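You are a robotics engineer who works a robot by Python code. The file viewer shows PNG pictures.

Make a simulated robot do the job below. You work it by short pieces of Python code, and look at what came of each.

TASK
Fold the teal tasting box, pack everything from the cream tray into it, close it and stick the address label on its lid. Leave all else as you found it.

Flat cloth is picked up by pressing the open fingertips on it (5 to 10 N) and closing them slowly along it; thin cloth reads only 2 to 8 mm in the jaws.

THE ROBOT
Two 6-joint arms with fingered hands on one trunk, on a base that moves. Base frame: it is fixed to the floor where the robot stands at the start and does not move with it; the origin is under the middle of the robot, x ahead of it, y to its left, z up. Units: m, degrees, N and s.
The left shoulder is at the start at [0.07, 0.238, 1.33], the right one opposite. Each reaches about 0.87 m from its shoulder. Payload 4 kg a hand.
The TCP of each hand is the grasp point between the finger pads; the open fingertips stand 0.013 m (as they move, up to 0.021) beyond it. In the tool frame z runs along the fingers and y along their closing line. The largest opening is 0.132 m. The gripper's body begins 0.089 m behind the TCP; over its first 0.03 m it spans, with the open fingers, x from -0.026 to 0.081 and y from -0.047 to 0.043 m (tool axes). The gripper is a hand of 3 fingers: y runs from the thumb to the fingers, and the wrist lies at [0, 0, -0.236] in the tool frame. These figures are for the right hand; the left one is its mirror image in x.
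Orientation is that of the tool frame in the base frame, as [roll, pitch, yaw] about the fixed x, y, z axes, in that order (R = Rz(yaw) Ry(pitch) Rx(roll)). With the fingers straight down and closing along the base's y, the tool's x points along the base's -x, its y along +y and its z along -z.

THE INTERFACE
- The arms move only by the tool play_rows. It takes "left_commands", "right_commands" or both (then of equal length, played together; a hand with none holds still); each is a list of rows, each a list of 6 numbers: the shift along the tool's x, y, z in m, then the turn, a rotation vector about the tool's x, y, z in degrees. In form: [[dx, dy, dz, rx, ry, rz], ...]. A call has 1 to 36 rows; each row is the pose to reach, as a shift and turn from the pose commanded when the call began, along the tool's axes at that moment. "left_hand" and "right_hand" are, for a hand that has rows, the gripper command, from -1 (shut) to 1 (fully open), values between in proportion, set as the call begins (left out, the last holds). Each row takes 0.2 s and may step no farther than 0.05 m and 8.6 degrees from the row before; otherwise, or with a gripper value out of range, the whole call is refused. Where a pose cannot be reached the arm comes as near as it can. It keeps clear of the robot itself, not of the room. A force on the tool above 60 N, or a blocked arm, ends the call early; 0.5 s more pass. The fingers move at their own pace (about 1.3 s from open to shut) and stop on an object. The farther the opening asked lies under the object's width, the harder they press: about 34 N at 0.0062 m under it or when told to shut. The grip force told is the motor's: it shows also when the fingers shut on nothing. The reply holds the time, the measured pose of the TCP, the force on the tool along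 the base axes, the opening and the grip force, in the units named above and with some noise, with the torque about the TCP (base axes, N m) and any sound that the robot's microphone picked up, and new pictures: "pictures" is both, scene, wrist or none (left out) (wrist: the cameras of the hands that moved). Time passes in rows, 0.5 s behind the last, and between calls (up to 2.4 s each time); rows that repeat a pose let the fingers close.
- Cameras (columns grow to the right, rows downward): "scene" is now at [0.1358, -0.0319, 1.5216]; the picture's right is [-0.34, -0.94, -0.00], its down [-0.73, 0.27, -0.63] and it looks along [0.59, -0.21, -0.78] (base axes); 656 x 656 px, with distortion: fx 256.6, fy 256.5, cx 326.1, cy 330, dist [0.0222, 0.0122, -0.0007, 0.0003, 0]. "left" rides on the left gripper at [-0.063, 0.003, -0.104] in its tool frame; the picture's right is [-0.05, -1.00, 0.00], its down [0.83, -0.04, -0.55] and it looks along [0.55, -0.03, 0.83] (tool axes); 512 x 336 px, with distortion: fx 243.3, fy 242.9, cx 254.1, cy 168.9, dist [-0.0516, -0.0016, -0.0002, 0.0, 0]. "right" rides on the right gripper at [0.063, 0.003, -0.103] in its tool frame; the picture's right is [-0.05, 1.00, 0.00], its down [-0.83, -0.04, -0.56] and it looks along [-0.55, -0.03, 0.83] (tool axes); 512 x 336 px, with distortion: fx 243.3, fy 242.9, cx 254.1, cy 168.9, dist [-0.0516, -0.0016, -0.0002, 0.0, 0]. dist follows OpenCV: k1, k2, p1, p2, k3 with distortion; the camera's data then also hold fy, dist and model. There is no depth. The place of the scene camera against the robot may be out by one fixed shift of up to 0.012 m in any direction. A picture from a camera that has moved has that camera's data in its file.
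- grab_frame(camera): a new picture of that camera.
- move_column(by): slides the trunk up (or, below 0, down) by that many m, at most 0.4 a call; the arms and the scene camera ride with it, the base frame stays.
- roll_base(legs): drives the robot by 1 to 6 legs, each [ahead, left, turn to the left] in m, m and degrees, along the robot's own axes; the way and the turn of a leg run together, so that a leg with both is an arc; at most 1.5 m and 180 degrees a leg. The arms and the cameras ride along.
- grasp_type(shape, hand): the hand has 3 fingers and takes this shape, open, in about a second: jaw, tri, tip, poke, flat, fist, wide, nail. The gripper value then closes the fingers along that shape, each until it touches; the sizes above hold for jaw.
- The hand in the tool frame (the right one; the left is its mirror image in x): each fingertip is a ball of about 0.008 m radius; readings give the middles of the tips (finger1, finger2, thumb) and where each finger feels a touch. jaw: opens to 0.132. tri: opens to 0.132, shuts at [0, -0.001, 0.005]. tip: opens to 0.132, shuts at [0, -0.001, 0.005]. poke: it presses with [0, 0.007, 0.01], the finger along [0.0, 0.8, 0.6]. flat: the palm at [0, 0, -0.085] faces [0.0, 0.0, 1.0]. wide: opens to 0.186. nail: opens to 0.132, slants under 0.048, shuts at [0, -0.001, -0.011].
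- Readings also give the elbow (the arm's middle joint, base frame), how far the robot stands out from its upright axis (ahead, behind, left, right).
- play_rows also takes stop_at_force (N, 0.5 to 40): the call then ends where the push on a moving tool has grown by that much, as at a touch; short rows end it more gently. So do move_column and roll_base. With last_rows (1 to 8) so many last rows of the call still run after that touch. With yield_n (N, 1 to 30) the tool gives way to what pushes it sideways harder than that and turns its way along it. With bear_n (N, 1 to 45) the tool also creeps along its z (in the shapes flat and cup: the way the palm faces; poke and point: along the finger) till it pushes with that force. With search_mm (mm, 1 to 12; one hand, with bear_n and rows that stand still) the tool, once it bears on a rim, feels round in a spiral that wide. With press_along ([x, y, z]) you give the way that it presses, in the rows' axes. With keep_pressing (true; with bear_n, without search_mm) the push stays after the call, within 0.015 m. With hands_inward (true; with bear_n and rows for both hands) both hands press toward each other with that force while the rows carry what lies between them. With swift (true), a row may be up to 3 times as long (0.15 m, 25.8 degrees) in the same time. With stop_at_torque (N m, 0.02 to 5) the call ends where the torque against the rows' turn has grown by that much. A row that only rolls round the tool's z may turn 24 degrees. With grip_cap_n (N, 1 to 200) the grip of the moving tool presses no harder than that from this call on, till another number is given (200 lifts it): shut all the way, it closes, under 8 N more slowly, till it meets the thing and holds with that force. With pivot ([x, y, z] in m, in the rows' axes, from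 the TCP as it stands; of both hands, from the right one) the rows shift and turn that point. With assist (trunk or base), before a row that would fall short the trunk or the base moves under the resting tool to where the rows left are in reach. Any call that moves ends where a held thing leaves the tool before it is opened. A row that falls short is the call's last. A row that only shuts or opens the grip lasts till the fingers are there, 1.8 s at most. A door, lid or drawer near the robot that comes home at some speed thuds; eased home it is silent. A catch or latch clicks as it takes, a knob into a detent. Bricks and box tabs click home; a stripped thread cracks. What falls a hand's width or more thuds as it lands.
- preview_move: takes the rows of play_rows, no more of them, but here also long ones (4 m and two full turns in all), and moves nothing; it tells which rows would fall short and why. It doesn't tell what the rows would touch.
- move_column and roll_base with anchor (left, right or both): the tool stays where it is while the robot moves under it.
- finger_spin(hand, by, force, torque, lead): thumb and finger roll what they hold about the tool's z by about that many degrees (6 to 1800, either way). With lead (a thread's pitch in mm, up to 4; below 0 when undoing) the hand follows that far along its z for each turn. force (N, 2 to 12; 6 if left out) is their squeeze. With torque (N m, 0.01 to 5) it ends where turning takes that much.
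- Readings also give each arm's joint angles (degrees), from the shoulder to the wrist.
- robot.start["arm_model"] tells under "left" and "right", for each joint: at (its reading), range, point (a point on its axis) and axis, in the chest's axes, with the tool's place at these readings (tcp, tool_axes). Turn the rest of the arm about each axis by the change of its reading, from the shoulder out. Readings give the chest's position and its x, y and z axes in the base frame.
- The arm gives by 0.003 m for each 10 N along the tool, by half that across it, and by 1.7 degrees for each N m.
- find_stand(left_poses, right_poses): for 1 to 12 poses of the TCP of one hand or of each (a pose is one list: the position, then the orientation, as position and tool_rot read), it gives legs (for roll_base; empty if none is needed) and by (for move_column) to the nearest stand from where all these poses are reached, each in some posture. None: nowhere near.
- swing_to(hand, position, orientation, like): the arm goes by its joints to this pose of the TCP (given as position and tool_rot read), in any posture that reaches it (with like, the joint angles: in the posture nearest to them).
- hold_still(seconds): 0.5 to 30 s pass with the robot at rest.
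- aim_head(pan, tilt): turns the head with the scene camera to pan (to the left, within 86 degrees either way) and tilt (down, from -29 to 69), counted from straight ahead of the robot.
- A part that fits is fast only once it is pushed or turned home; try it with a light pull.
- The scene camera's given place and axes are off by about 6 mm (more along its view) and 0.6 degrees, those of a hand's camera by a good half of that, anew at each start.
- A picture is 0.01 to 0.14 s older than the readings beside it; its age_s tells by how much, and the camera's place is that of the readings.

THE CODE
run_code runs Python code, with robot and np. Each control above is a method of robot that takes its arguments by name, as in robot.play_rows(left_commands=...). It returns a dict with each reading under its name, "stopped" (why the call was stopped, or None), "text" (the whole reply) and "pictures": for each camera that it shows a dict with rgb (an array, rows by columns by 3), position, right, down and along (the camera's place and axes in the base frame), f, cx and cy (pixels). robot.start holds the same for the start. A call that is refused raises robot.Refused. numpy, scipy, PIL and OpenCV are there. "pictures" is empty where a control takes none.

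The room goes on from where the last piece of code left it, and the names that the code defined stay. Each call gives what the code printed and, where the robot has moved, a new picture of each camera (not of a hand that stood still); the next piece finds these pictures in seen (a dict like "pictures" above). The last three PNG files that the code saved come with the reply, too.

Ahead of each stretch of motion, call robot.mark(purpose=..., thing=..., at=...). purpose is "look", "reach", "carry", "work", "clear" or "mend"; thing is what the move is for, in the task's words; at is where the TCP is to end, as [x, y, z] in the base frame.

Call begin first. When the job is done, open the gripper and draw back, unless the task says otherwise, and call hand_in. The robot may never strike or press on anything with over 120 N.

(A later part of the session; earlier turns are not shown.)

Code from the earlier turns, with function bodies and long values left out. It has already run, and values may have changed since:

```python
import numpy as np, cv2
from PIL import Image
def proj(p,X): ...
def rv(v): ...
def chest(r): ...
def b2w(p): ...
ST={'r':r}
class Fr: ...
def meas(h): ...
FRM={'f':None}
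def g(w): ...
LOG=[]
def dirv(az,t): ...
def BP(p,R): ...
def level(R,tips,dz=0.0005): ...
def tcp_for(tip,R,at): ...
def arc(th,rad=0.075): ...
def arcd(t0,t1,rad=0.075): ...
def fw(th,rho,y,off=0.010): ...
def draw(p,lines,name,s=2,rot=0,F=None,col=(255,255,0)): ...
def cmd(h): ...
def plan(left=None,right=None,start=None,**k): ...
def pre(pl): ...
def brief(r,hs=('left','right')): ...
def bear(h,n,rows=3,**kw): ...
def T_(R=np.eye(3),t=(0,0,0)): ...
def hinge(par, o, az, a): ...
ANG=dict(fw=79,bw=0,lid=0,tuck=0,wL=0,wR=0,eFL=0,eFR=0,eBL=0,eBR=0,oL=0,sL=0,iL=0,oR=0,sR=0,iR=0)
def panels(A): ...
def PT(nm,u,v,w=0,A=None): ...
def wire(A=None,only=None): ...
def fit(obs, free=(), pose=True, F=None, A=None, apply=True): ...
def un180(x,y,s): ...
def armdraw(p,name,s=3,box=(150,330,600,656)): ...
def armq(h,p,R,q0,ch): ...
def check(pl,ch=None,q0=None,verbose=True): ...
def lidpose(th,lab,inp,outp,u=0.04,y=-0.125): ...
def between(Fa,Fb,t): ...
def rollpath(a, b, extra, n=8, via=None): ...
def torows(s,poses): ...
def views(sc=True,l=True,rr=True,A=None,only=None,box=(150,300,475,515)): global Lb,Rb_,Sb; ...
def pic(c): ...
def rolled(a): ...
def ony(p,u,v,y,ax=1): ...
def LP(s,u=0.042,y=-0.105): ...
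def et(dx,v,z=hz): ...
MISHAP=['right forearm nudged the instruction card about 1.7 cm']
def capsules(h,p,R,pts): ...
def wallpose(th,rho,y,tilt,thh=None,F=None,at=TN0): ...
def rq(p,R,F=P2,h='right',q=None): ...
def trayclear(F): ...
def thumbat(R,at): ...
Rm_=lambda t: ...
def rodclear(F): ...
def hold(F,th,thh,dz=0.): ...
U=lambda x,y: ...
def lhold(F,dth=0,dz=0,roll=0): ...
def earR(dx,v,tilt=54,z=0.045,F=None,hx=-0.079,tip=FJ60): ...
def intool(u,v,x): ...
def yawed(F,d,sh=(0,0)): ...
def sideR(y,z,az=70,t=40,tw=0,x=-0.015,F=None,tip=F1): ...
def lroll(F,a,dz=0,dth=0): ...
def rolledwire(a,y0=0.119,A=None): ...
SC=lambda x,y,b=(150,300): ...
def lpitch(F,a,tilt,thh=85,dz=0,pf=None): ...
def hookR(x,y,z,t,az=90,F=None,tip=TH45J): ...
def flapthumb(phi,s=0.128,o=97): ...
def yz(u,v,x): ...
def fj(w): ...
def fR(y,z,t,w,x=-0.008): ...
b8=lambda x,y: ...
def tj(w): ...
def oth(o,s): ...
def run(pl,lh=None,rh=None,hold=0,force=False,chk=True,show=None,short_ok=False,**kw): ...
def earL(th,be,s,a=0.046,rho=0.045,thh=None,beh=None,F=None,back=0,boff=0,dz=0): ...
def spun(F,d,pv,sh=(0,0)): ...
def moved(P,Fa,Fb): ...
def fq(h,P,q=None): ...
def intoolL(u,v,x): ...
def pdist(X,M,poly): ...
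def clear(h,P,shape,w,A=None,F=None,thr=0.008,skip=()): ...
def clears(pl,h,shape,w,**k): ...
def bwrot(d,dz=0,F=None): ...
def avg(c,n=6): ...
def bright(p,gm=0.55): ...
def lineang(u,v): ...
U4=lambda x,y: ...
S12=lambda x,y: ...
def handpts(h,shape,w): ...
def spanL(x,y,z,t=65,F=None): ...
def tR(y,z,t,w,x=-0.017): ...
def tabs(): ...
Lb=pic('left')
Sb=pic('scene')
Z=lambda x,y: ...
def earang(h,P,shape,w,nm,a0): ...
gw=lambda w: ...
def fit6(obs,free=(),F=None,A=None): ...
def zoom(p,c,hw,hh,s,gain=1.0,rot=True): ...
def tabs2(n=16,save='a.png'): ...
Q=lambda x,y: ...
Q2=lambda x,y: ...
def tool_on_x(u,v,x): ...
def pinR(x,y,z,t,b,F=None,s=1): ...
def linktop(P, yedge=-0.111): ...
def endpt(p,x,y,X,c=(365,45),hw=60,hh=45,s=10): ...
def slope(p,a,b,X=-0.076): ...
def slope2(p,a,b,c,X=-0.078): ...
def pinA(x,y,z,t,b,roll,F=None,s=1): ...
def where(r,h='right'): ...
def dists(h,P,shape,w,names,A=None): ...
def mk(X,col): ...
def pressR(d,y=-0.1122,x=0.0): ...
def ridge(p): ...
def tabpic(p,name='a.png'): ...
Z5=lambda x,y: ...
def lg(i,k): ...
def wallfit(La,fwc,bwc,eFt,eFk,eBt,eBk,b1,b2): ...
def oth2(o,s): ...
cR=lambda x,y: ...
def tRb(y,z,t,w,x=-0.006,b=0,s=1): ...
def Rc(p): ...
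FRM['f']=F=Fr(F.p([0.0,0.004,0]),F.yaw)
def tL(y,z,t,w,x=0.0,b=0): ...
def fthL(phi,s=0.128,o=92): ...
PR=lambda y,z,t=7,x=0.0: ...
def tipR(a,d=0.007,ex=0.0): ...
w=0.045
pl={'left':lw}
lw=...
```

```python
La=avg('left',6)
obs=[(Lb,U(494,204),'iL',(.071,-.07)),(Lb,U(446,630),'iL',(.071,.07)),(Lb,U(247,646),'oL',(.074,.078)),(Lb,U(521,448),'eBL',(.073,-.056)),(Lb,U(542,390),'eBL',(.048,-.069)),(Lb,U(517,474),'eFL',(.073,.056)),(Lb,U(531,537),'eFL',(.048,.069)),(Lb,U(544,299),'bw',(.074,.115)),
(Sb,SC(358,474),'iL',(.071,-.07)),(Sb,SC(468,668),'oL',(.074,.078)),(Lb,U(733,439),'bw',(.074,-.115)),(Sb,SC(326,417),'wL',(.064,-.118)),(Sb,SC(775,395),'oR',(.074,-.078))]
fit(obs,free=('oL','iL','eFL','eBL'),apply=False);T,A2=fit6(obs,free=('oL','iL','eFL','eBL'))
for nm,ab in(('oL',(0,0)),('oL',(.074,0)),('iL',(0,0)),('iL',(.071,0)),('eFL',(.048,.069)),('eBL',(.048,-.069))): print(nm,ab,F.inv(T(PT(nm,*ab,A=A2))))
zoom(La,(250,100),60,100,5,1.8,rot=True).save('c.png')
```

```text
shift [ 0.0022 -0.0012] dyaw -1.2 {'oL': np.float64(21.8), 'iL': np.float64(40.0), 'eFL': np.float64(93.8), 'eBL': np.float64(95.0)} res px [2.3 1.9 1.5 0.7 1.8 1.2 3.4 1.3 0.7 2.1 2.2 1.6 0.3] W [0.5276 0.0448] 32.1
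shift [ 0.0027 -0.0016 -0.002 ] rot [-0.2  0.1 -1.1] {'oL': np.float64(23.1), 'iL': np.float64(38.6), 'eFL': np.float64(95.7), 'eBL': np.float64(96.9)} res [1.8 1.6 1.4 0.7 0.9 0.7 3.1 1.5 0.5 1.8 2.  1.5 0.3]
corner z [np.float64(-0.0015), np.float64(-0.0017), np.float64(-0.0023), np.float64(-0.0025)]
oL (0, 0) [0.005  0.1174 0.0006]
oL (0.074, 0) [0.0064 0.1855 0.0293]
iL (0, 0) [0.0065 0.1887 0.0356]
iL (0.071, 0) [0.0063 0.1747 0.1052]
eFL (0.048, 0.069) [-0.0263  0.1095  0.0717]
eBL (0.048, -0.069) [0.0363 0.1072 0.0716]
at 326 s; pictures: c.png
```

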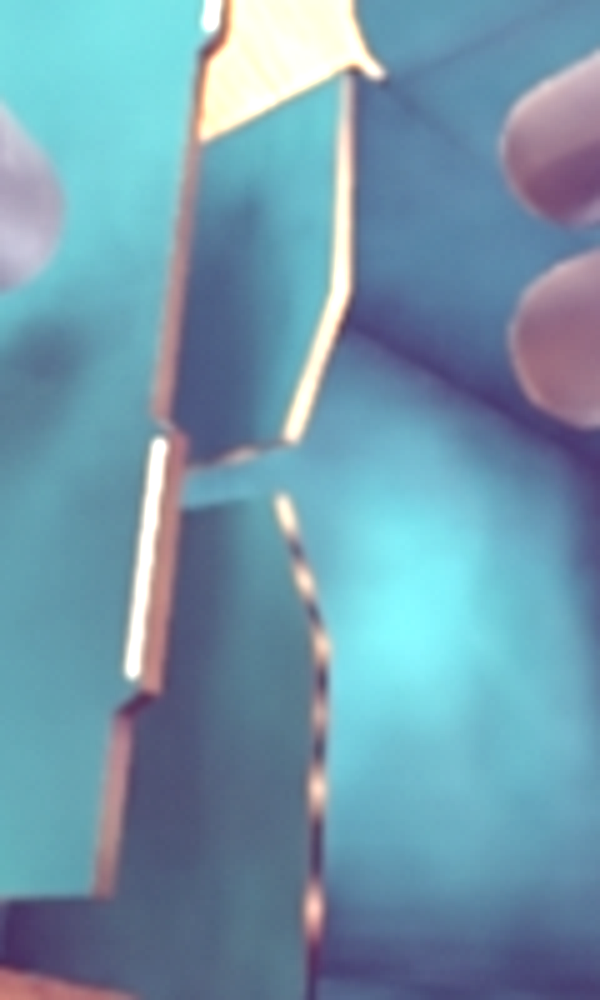

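```python
r=ST['r'];p,R=meas('left')
im=np.array(zoom(La,(256,155),110,45,6,1.5,rot=False))
for t in r['left_fingertips']:
    X=p+R@np.array(t);u=proj(La,X)[0];d=(X-La['position'])@La['along'];cv2.circle(im,(int((u[0]+.5-146)*6),int((u[1]+.5-110)*6)),int(0.008/d*243*6),(255,255,0),1)
Image.fromarray(im).save('b.png')
FRM['f']=F=Fr(F.p([0.0024,-0.0013,0]),F.yaw-1.1);ANG.update({'oL':22.5,'sL':40,'iL':39,'eFL':94.5,'eBL':96})
print(F.inv(cmd('right')[0]),F.inv(meas('right')[0]))
pr,Rr=cmd('right');tp=F.p([-0.006,-0.1155,0.057])
def retilt(a): Q=F.R@rv([a,0,0])@F.R.T;return tp+Q@(pr-tp),Q@Rr
for sh in(-0.07,-0.08,-0.09):
    ch=moved(chest(r),0,sh,0) if False else (chest(r)[0]+chest(r)[1]@np.array([0,sh,0]),chest(r)[1])
    for nm,h,P in(('R18','right',retilt(11)),('R21','right',retilt(14)),('L7','left',tL(0.127,0.035,7,0.008)),('L10','left',tL(0.127,0.035,10,0.008)),('Lhook','left',tL(0.215,0.016,68,0.10)),('L92','left',tL(0.126,0.05,62,0.10)),('Lnow','left',cmd('left'))):
        q,e,cd,rd,j2=armq(h,*P,r[h+'_joint angles'],ch);print(sh,nm,'e %.3f j2 %.1f card %.3f rod %.3f'%(e,j2,cd,rd),q.round(0))
```

```text
[-0.0076 -0.1083  0.0541] [-0.0059 -0.111   0.06  ]
-0.07 R18 e 0.000 j2 6.4 card 0.175 rod 0.393 [  35.   -7.    0.   30.   12.  -71. -112.]
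-0.07 R21 e 0.000 j2 8.1 card 0.190 rod 0.393 [  38.   -6.    0.   24.   17.  -69. -114.]
-0.07 L7 e 0.000 j2 -2.1 card 0.199 rod 0.203 [  8. -12.   0.  69.  -5. -74. -67.]
-0.07 L10 e 0.000 j2 -0.8 card 0.205 rod 0.199 [  7. -10.   0.  70.  -1. -73. -68.]
-0.07 Lhook e 0.000 j2 26.1 card 0.361 rod 0.168 [   5.   17.    0.   44.   97.  -73. -125.]
-0.07 L92 e 0.000 j2 17.2 card 0.308 rod 0.167 [   1.    8.    0.   66.   77.  -65. -104.]
-0.07 Lnow e 0.000 j2 25.9 card 0.338 rod 0.177 [ -8.  16.   0.  88.  64. -68. -83.]
-0.08 R18 e 0.000 j2 5.6 card 0.179 rod 0.393 [  36.   -8.    0.   28.   12.  -70. -111.]
-0.08 R21 e 0.000 j2 7.4 card 0.195 rod 0.393 [  39.   -7.    0.   22.   16.  -68. -114.]
-0.08 L7 e 0.000 j2 -0.9 card 0.196 rod 0.203 [  8. -10.   0.  69.  -4. -75. -67.]
-0.08 L10 e 0.000 j2 0.4 card 0.202 rod 0.199 [  7.  -9.   0.  71.   0. -74. -69.]
-0.08 Lhook e 0.000 j2 27.0 card 0.356 rod 0.168 [   6.   17.    0.   42.   97.  -73. -126.]
-0.08 L92 e 0.000 j2 18.4 card 0.306 rod 0.167 [   1.    9.    0.   66.   78.  -66. -104.]
-0.08 Lnow e 0.000 j2 27.4 card 0.338 rod 0.177 [ -8.  18.   0.  87.  66. -67. -84.]
-0.09 R18 e 0.000 j2 4.9 card 0.184 rod 0.393 [  37.   -9.    0.   26.   11.  -69. -110.]
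-0.09 R21 e 0.000 j2 6.8 card 0.202 rod 0.393 [  40.   -8.    0.   20.   16.  -67. -113.]
-0.09 L7 e 0.000 j2 0.3 card 0.193 rod 0.203 [  7.  -9.   0.  70.  -3. -75. -68.]
-0.09 L10 e 0.000 j2 1.7 card 0.200 rod 0.199 [  7.  -8.   0.  71.   2. -74. -69.]
-0.09 Lhook e 0.000 j2 27.8 card 0.352 rod 0.168 [   7.   18.    0.   40.   98.  -74. -127.]
-0.09 L92 e 0.000 j2 19.5 card 0.304 rod 0.167 [   1.   10.    0.   65.   79.  -66. -105.]
-0.09 Lnow e 0.000 j2 28.8 card 0.338 rod 0.177 [ -8.  19.   0.  86.  67. -67. -85.]
at 326 s; pictures: scene, b.png
```

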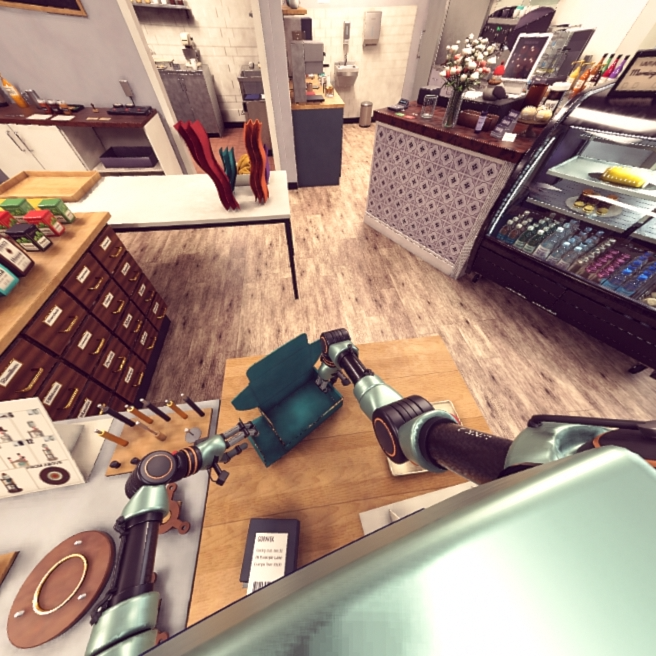

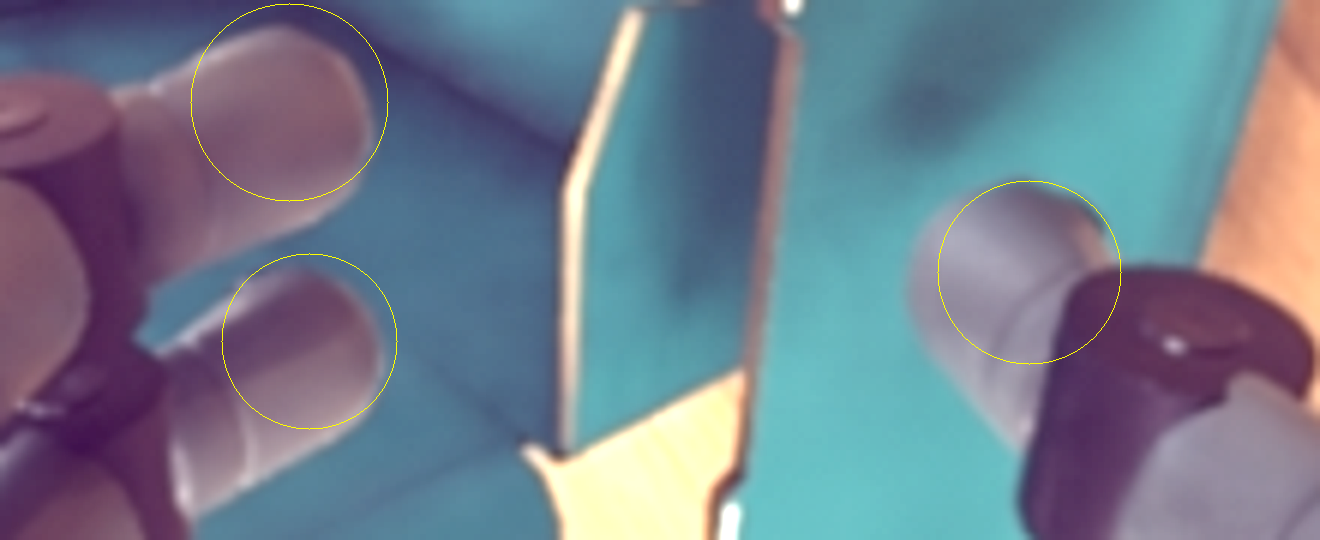

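```python
cL=lambda x,y:(U(x,y)[0]+4.0,U(x,y)[1]-2.5)
obs=[(Lb,cL(494,204),'iL',(.071,-.07)),(Lb,cL(446,630),'iL',(.071,.07)),(Lb,cL(247,646),'oL',(.074,.078)),(Lb,cL(521,448),'eBL',(.073,-.056)),(Lb,cL(542,390),'eBL',(.048,-.069)),(Lb,cL(517,474),'eFL',(.073,.056)),(Lb,cL(531,537),'eFL',(.048,.069)),(Lb,cL(544,299),'bw',(.074,.115)),
(Sb,SC(358,474),'iL',(.071,-.07)),(Sb,SC(468,668),'oL',(.074,.078)),(Lb,cL(733,439),'bw',(.074,-.115)),(Sb,SC(326,417),'wL',(.064,-.118)),(Sb,SC(775,395),'oR',(.074,-.078))]
F=fit(obs,free=('oL','iL','eFL','eBL'))
print([PT(nm,*ab).round(4) for nm,ab in(('oL',(.074,0)),('iL',(.071,0)))])
w=0.10
pl=plan(left=[tL(0.238,0.088,57,w),tL(0.236,0.045,66,w),tL(0.215,0.018,69,w)],v=0.03,rad=0.015);n=len(pl['left'])
pl['right']=[retilt(9*min(1,(i+1)/4)) for i in range(n)]
check(pl);clears(pl,'left','jaw',w,thr=0.006);print([F.inv(P[0]+P[1]@tj(w))[1:].round(3) for P in pl['left']])
```

```text
shift [-0.0027  0.0015] dyaw -0.3 {'oL': np.float64(21.0), 'iL': np.float64(41.6), 'eFL': np.float64(91.4), 'eBL': np.float64(92.6)} res px [4.2 4.1 2.1 2.  3.5 2.9 4.1 3.5 1.4 3.3 4.4 1.7 0.7] W [0.5247 0.0447] 31.9
[array([0.    , 0.1881, 0.0295]), array([0.    , 0.1761, 0.1049])]
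left 5 rows ikerr 0.000 card 0.349 rods 0.169 q [   2.   10.    0.   52.   92.  -68. -121.] j2margin 18 j4min 52 |j5|max 92 |j6| 66-68 |j7|max 121
right 5 rows ikerr 0.000 card 0.132 rods 0.393 q [  31.   -1.    0.   37.   15.  -75. -115.] j2margin 8 j4min 37 |j5|max 15 |j6| 75-75 |j7|max 115
[array([0.226, 0.083]), array([0.237, 0.08 ]), array([0.236, 0.053]), array([0.223, 0.028]), array([0.215, 0.018])]
at 326 s; pictures: none, as the robot has not moved
```

```python
pl=plan(left=[tL(0.238,0.088,57,w),tL(0.236,0.045,66,w),tL(0.217,0.018,69,w)],n=7,rad=0.015);n=7
pl['right']=[retilt(9*min(1,(i+1)/4)) for i in range(n)]
robot.mark(purpose='reach',thing='left side wall of the teal box',at=pl['left'][-1][0].tolist())
r=run(pl,lh=g(w),force=True)
r=robot.roll_base(legs=[[0.01,-0.095,0]],anchor='both');ST['r']=r;LOG.append(r['text']);brief(r)
print(r['robot x, y, heading'],r['left_joint angles'],r['right_joint angles'],r['chest position'])
views(True,True,True,ANG,box=(100,300,425,530))
```

```text
left p [0.0004 0.2003 0.0734] F [ 0.3 -0.3  0.9] w 0.0983 g 0.0 tips [[-0.0119, 0.1751, 0.1246], [0.0124, 0.1741, 0.1251], [0.0001, 0.2184, 0.017]]
right p [-0.002  -0.1112  0.0612] F [-1.4 -2.9 11.5] w 0.007 g 24.8 tips [[-0.0146, -0.1032, 0.0593], [0.0094, -0.1026, 0.0579], [-0.0012, -0.1226, 0.0544]]
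   touch [[-0.0138, -0.1077, 0.0586], [0.0087, -0.1083, 0.0595], [-0.0019, -0.1176, 0.0536]]
   stops so far : 1, the hardest at 61 N
STOPPED: stopped in leg 1: the robot was blocked (the scanner: something stands in the base's way); the commanded pose 
left p [0.0015 0.2011 0.0735] F [-0.5  0.8 -1. ] w 0.0983 g 0.1 tips [[-0.0108, 0.1759, 0.1247], [0.0135, 0.175, 0.1252], [0.0012, 0.2192, 0.0171]]
right p [-0.002  -0.1128  0.0621] F [-0.2 -0.3  1.1] w 0.0066 g 25.5 tips [[-0.0146, -0.1048, 0.0602], [0.0094, -0.1041, 0.0586], [-0.0017, -0.1259, 0.056]]
   touch [[-0.0148, -0.1104, 0.06], [0.009, -0.1095, 0.0586], [-0.0011, -0.1191, 0.0552]]
   stops so far : 2, the hardest at 61 N
[0.5075, -0.3469, 2.9] [1.2, 12.0, 0.0, 51.8, 93.4, -69.3, -121.9] [28.4, -2.6, 0.0, 44.3, 12.3, -77.6, -113.3] [0.5115, -0.3464, 1.4605]
at 331 s; pictures: scene, right, left, a.png, b.png, c.png
```

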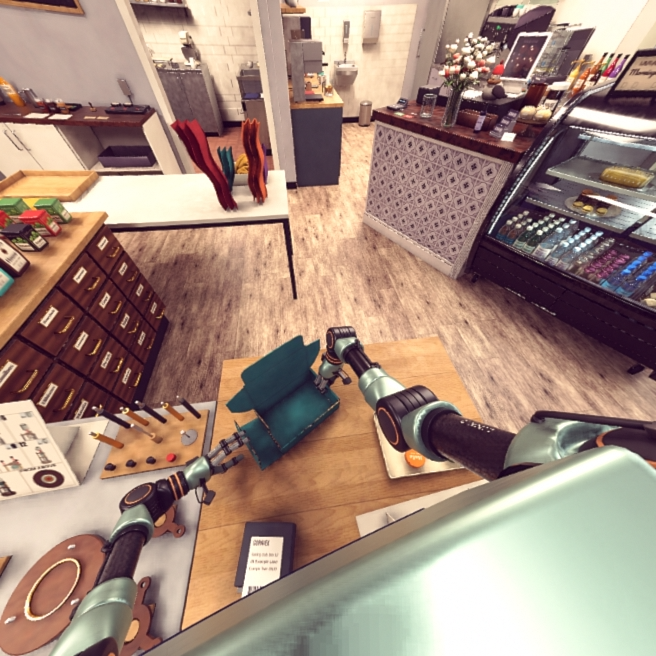

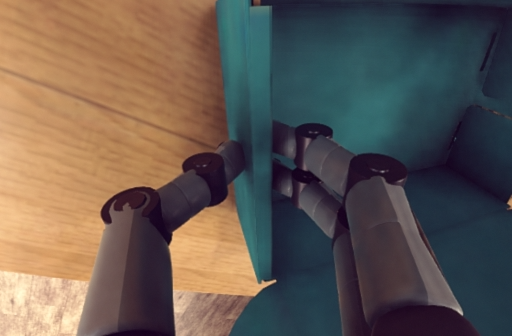

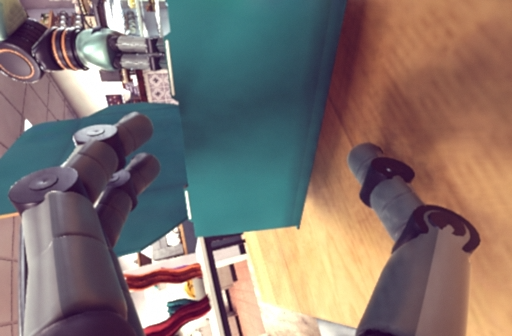

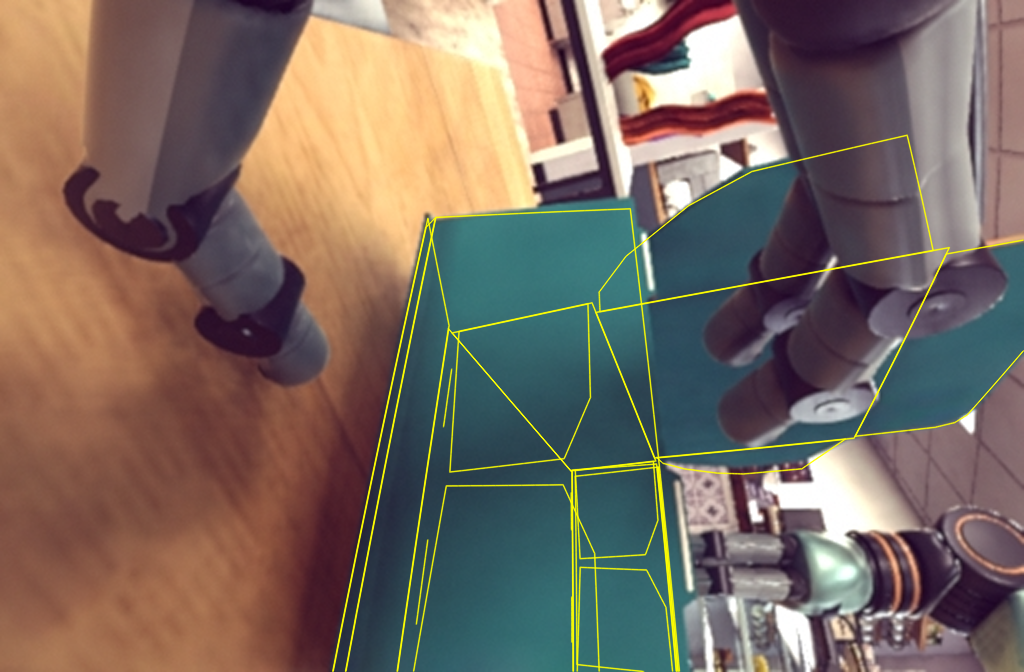

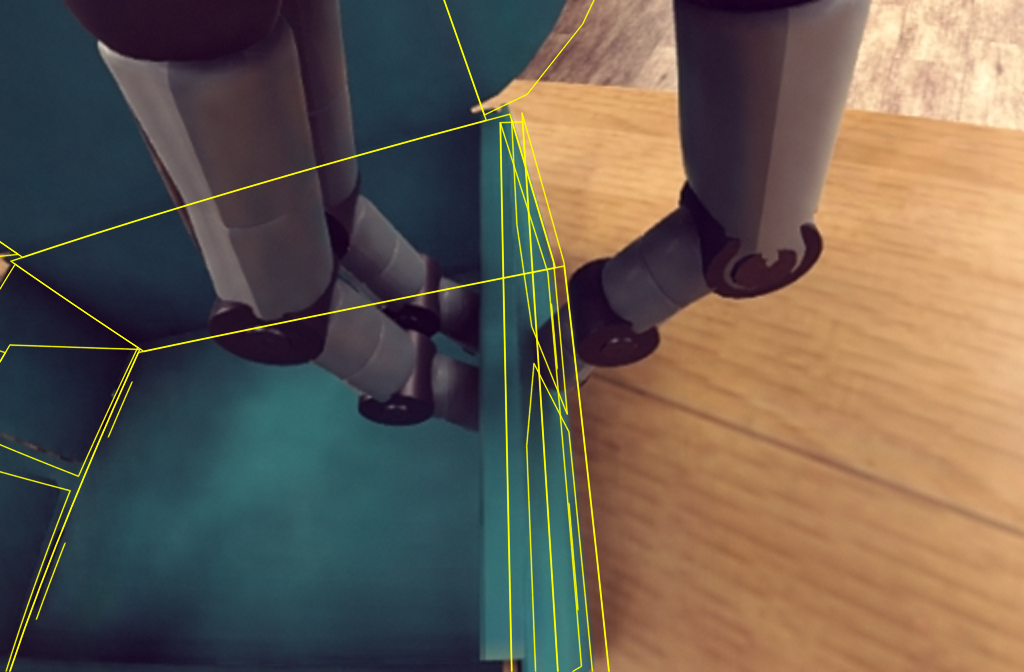

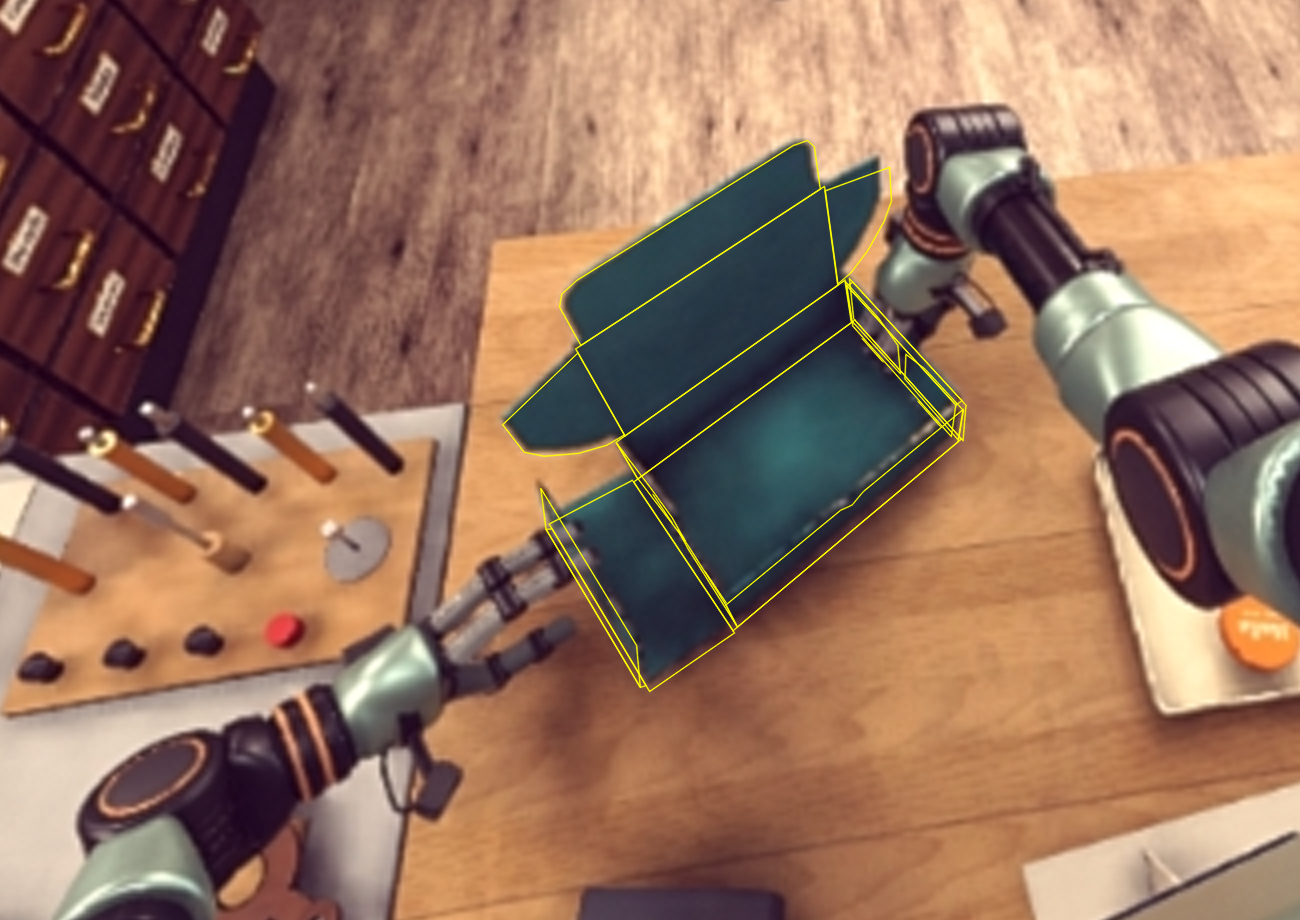

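```python
print(r['stopped']);MISHAP.append('base scanner stopped a sideways step after 1 cm (no bump)')
ch=chest(r);pr,Rr=cmd('right');pL=cmd('left')
for fw_,lf,dy in((0,0.08,0),(-0.02,0.08,0),(-0.02,0.075,-6),(-0.03,0.085,0)):
    F2=Fr(F.o+ch[1]@np.array([fw_,lf,0])*[1,1,0],F.yaw+dy);FRM['f']=F2
    for nm,h,P in(('R','right',moved((pr,Rr),F,F2)),('L7','left',tL(0.127,0.035,7,0.008)),('Lhook','left',moved(pL,F,F2)),('L92','left',tL(0.126,0.05,62,0.10))):
        q,e,cd,rd,j2=armq(h,*P,r[h+'_joint angles'],ch);print(fw_,lf,dy,nm,'e %.3f j2 %.1f card %.3f rod %.3f'%(e,j2,cd,rd),q.round(0),b2w(P[0]).round(3))
FRM['f']=F
```

```text
stopped in leg 1: the robot was blocked (the scanner: something stands in the base's way); the commanded pose is now the measured one
0 0.08 0 R e 0.000 j2 2.7 card 0.155 rod 0.316 [  32.  -10.    0.   36.    7.  -72. -108.] [0.567 0.026 0.84 ]
0 0.08 0 L7 e 0.000 j2 0.4 card 0.268 rod 0.147 [  6.  -9.   0.  71.  -3. -75. -68.] [0.448 0.22  0.82 ]
0 0.08 0 Lhook e 0.000 j2 28.7 card 0.430 rod 0.148 [   7.   19.    0.   40.   99.  -76. -128.] [0.403 0.294 0.854]
0 0.08 0 L92 e 0.000 j2 19.9 card 0.382 rod 0.139 [   0.   10.    0.   66.   80.  -66. -105.] [0.454 0.21  0.883]
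-0.02 0.08 0 R e 0.000 j2 0.4 card 0.121 rod 0.321 [  26.  -11.    0.   46.    5.  -76. -108.] [0.547 0.022 0.84 ]
-0.02 0.08 0 L7 e 0.000 j2 -0.1 card 0.262 rod 0.164 [  2. -10.   0.  76.  -3. -76. -69.] [0.428 0.216 0.82 ]
-0.02 0.08 0 Lhook e 0.000 j2 29.3 card 0.432 rod 0.168 [   2.   20.    0.   45.  101.  -75. -127.] [0.383 0.29  0.854]
-0.02 0.08 0 L92 e 0.000 j2 20.4 card 0.371 rod 0.158 [  -4.   11.    0.   70.   80.  -66. -104.] [0.435 0.206 0.883]
-0.02 0.075 -6 R e 0.000 j2 -0.5 card 0.096 rod 0.332 [  21.  -10.    0.   54.    6.  -78. -103.] [0.538 0.011 0.84 ]
-0.02 0.075 -6 L7 e 0.000 j2 0.1 card 0.266 rod 0.154 [  5.  -9.   0.  73.  -3. -76. -75.] [0.44  0.217 0.82 ]
-0.02 0.075 -6 Lhook e 0.000 j2 28.5 card 0.434 rod 0.148 [  14.   19.    0.   29.   94.  -82. -133.] [0.402 0.296 0.854]
-0.02 0.075 -6 L92 e 0.000 j2 20.2 card 0.383 rod 0.139 [   2.   11.    0.   63.   78.  -72. -107.] [0.445 0.206 0.883]
-0.03 0.085 0 R e 0.000 j2 -1.1 card 0.108 rod 0.319 [  23.  -11.    0.   50.    4.  -77. -107.] [0.537 0.024 0.84 ]
-0.03 0.085 0 L7 e 0.000 j2 0.3 card 0.264 rod 0.169 [  0.  -9.   0.  78.  -3. -76. -69.] [0.417 0.219 0.82 ]
-0.03 0.085 0 Lhook e 0.000 j2 30.1 card 0.436 rod 0.176 [   0.   21.    0.   47.  102.  -75. -127.] [0.372 0.293 0.854]
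-0.03 0.085 0 L92 e 0.000 j2 21.2 card 0.370 rod 0.167 [  -5.   12.    0.   72.   81.  -66. -104.] [0.424 0.208 0.883]
at 331 s; pictures: scene
```

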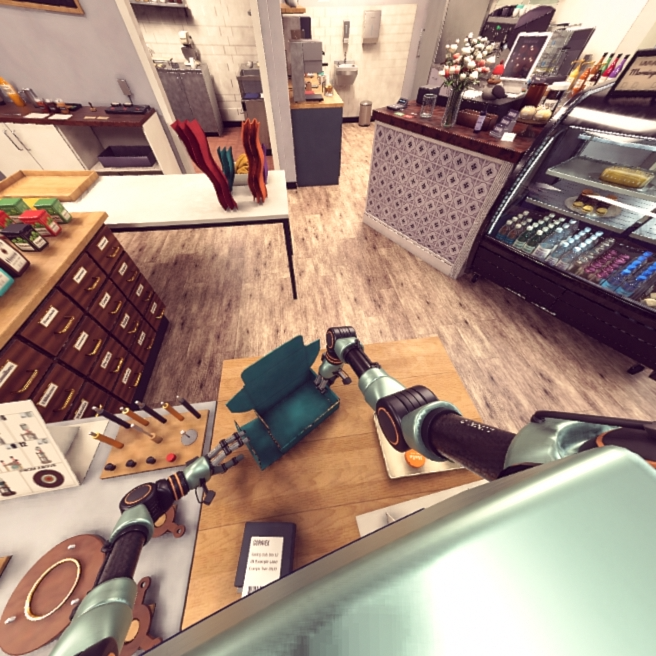

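```python
F1=F;F2=Fr(F.o+ch[1]@np.array([0,0.083,0])*[1,1,0],F.yaw)
FRM['f']=F=F2
P2=moved((pr,Rr),F1,F2)
pl=plan(right=[P2],left=[tL(0.205,0.017,69,0.10)],n=6)
pl['right']+=[(P2[0]+F.R@np.array([-0.001,0.001,-0.004]),P2[1]),(P2[0]+F.R@np.array([-0.002,0.002,-0.007]),P2[1])];pl['left']+=[pl['left'][-1]]*2
check(pl)
robot.mark(purpose='carry',thing='teal box',at=pl['right'][-1][0].tolist())
r=run(pl,force=True)
views(True,True,True,ANG,box=(100,300,425,530))
```

```text
left 8 rows ikerr 0.000 card 0.394 rods 0.148 q [   7.   18.    0.   40.   99.  -75. -128.] j2margin 22 j4min 40 |j5|max 99 |j6| 70-75 |j7|max 128
right 8 rows ikerr 0.000 card 0.146 rods 0.313 q [  33.  -10.    0.   33.    7.  -70. -108.] j2margin 2 j4min 33 |j5|max 12 |j6| 70-76 |j7|max 113
left p [-0.0008  0.1895  0.0729] F [ 0.4  0.1 -0.2] w 0.0983 g 0.0 tips [[-0.0132, 0.1643, 0.1241], [0.0111, 0.1634, 0.1247], [-0.0011, 0.2076, 0.0164]]
right p [-0.001  -0.112   0.0614] F [-1.4 -3.1 16.8] w 0.0053 g 25.1 tips [[-0.0135, -0.1042, 0.0588], [0.0105, -0.1034, 0.058], [-0.0004, -0.1243, 0.0539]]
   touch [[-0.0135, -0.1088, 0.059], [0.0103, -0.1087, 0.058], [-0.0009, -0.1182, 0.0548]]
   stops so far : 2, the hardest at 61 N
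at 333 s; pictures: scene, right, left, a.png, b.png, c.png
```

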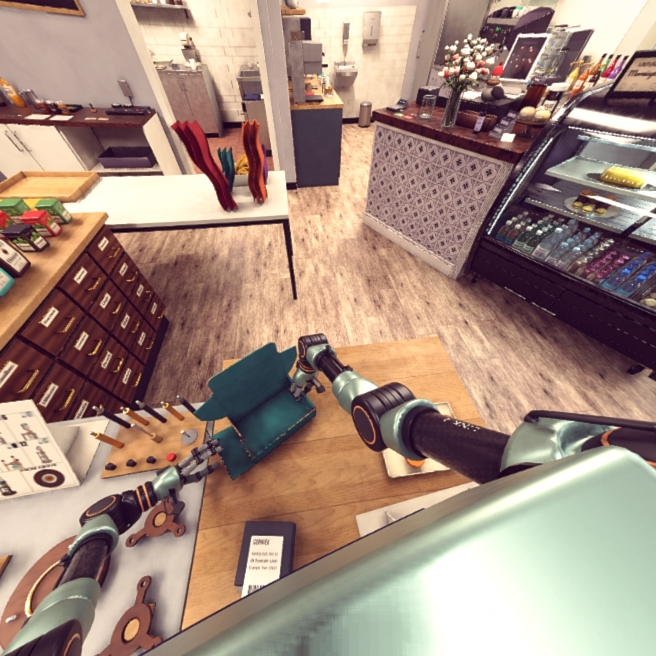

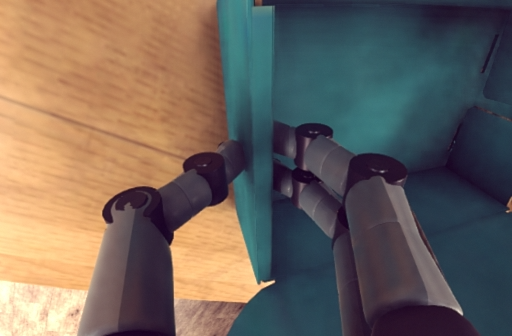

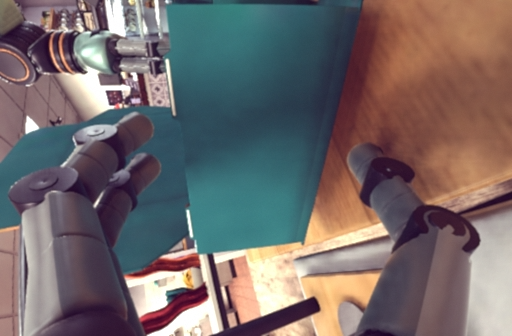

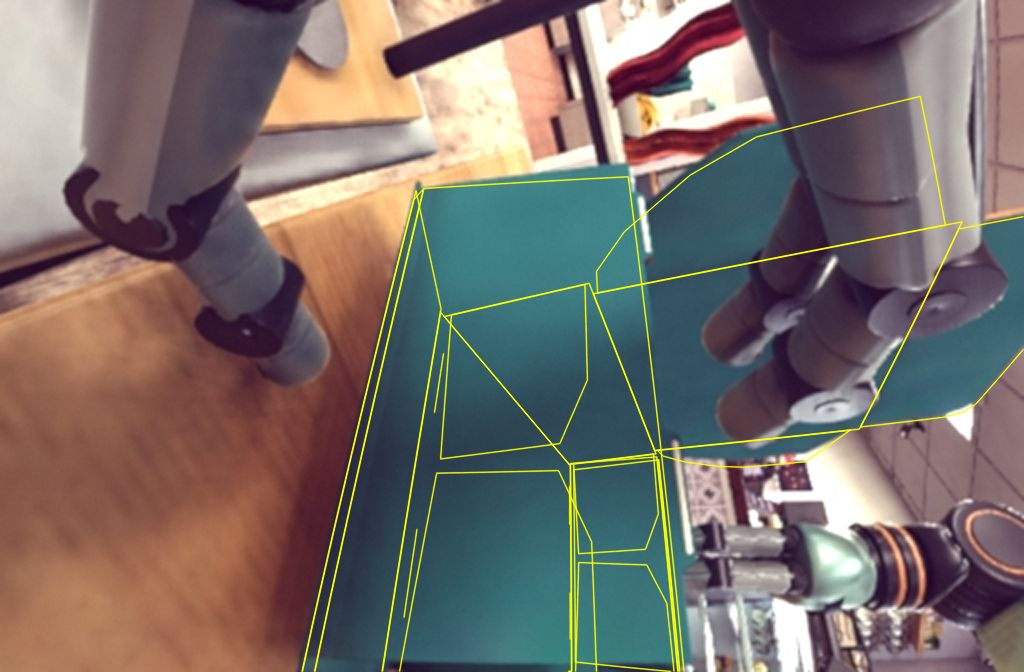

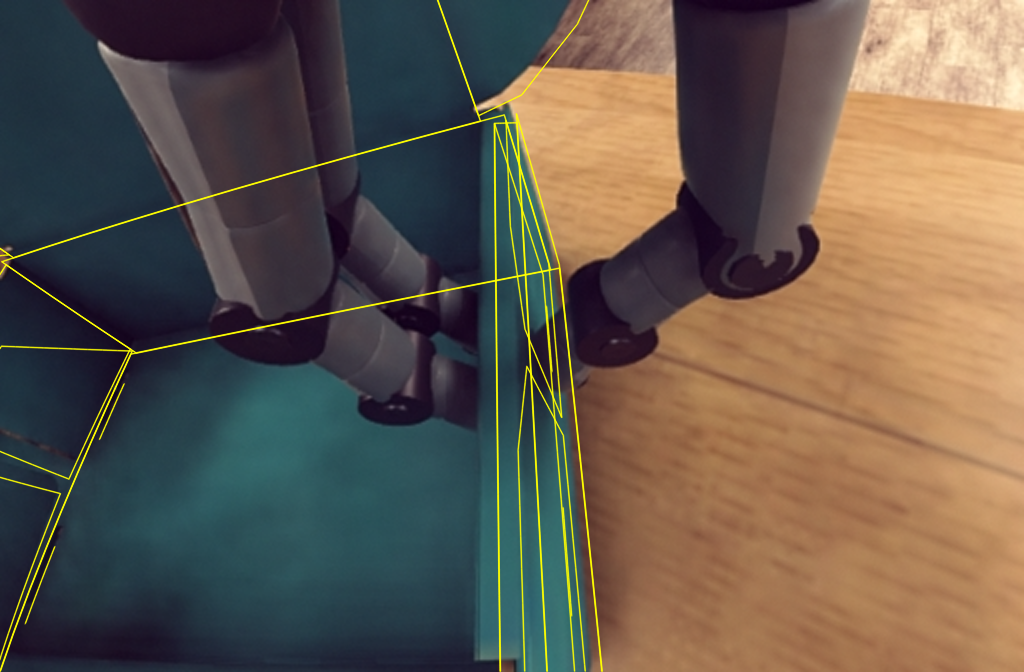

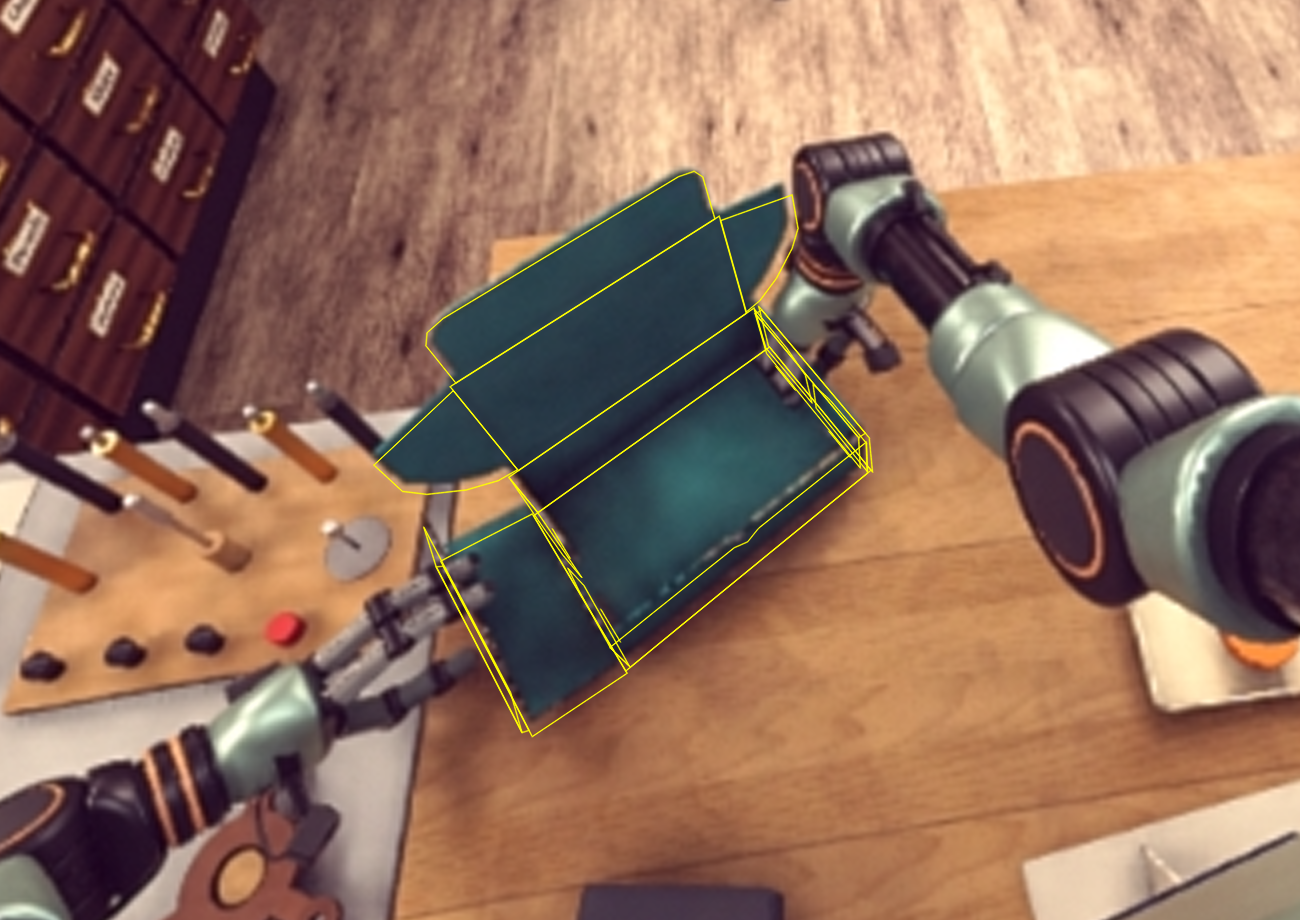

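```python
def othL(o,s): y,z=oth2(o,s);return -y,z
w=0.10
lw=[tL(0.194,0.016,69,w),tL(0.181,0.016,69,w),tL(*othL(32,0.059),69,w),tL(*othL(43,0.056),68,w),tL(*othL(54,0.053),66,w),tL(*othL(64,0.051),64,w)]
robot.mark(purpose='work',thing='left side wall of the teal box',at=tL(0.1255,0.047,42,0.045)[0].tolist())
r=run({'left':lw},force=True,show=('left','right'))
ANG.update({'oL':62});views(False,True,False,ANG)
```

```text
left p [0.0002 0.1277 0.1008] F [-0.7  2.4 -1.2] w 0.0982 g 0.0 tips [[-0.0121, 0.0983, 0.1497], [0.0122, 0.0973, 0.1501], [-0.0004, 0.1502, 0.0455]]
   touch [None, None, [-0.0001, 0.1433, 0.0489]]
right p [-0.001  -0.1122  0.0613] F [-1.2 -2.6 17. ] w 0.0056 g 24.7 tips [[-0.0127, -0.1048, 0.0589], [0.0105, -0.1036, 0.0579], [-0.0004, -0.1245, 0.0538]]
   touch [[-0.0126, -0.1096, 0.0581], [0.0105, -0.1094, 0.0582], [-0.001, -0.1189, 0.0543]]
   stops so far : 2, the hardest at 61 N
at 335 s; pictures: scene, left, a.png
```

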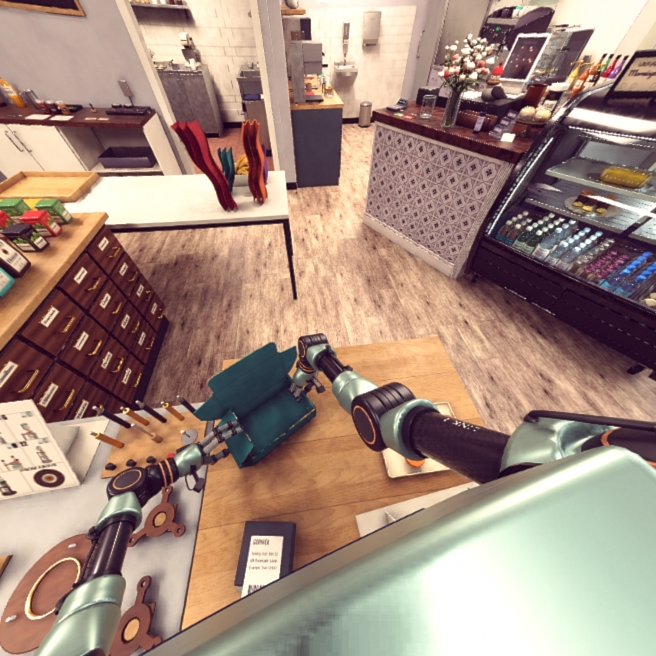

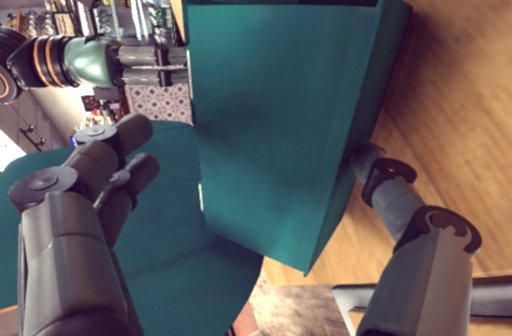

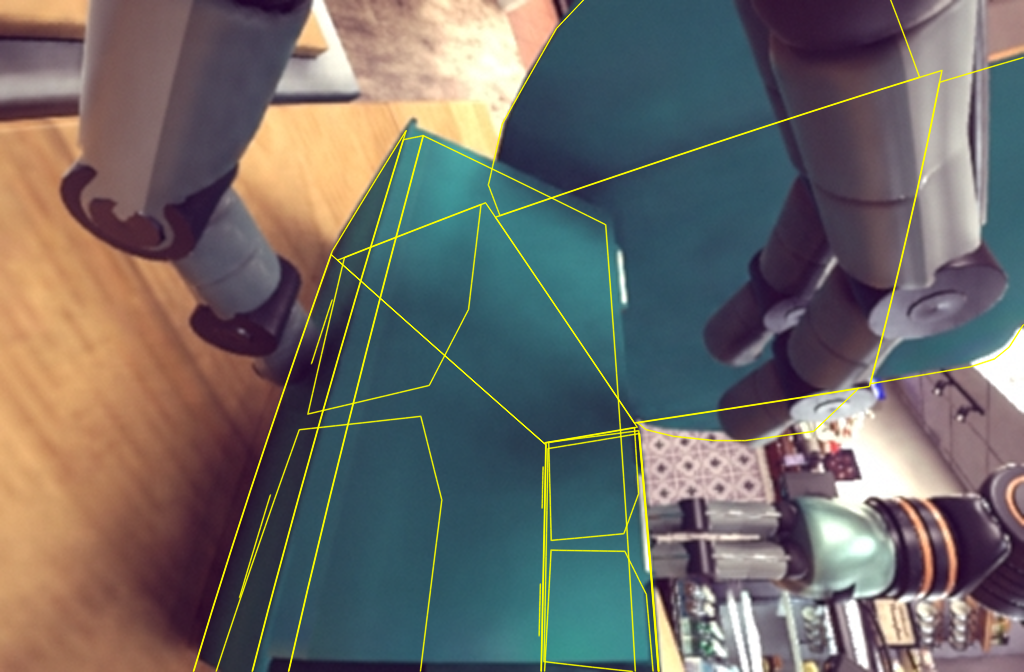

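```python
lw=[tL(*othL(o,s),t,w) for o,s,t,w in((70,.050,63,.092),(77,.049,61,.085),(83,.048,59,.078),(88,.047,57,.071),(91,.046,54,.065),(92,.046,51,.059),(93,.045,48,.053),(93,.045,45,.048),(93,.044,42,.045))]
r=run({'left':lw},lh=g(0.043),force=True,show=('left','right'),grip_cap_n=14)
ANG.update({'oL':91,'sL':47,'iL':47});views(True,True,False,ANG,box=(100,300,425,530))
```

```text
left p [-0.0011  0.1063  0.07  ] F [1.4 1.3 0.6] w 0.0473 g 4.9 tips [[-0.0135, 0.0853, 0.0825], [0.0111, 0.0851, 0.0822], [-0.0007, 0.1322, 0.0409]]
   touch [[-0.011, 0.0842, 0.0752], None, [-0.0016, 0.1246, 0.0412]]
right p [-0.0009 -0.1121  0.0613] F [-2.9 -3.9 16.2] w 0.0057 g 25.1 tips [[-0.0126, -0.1048, 0.0589], [0.0105, -0.1035, 0.0579], [-0.0004, -0.1244, 0.0538]]
   touch [[-0.0126, -0.1097, 0.059], [0.0102, -0.1096, 0.0589], [-0.0009, -0.1182, 0.0544]]
   stops so far : 2, the hardest at 61 N
at 337 s; pictures: scene, left, a.png, c.png
```

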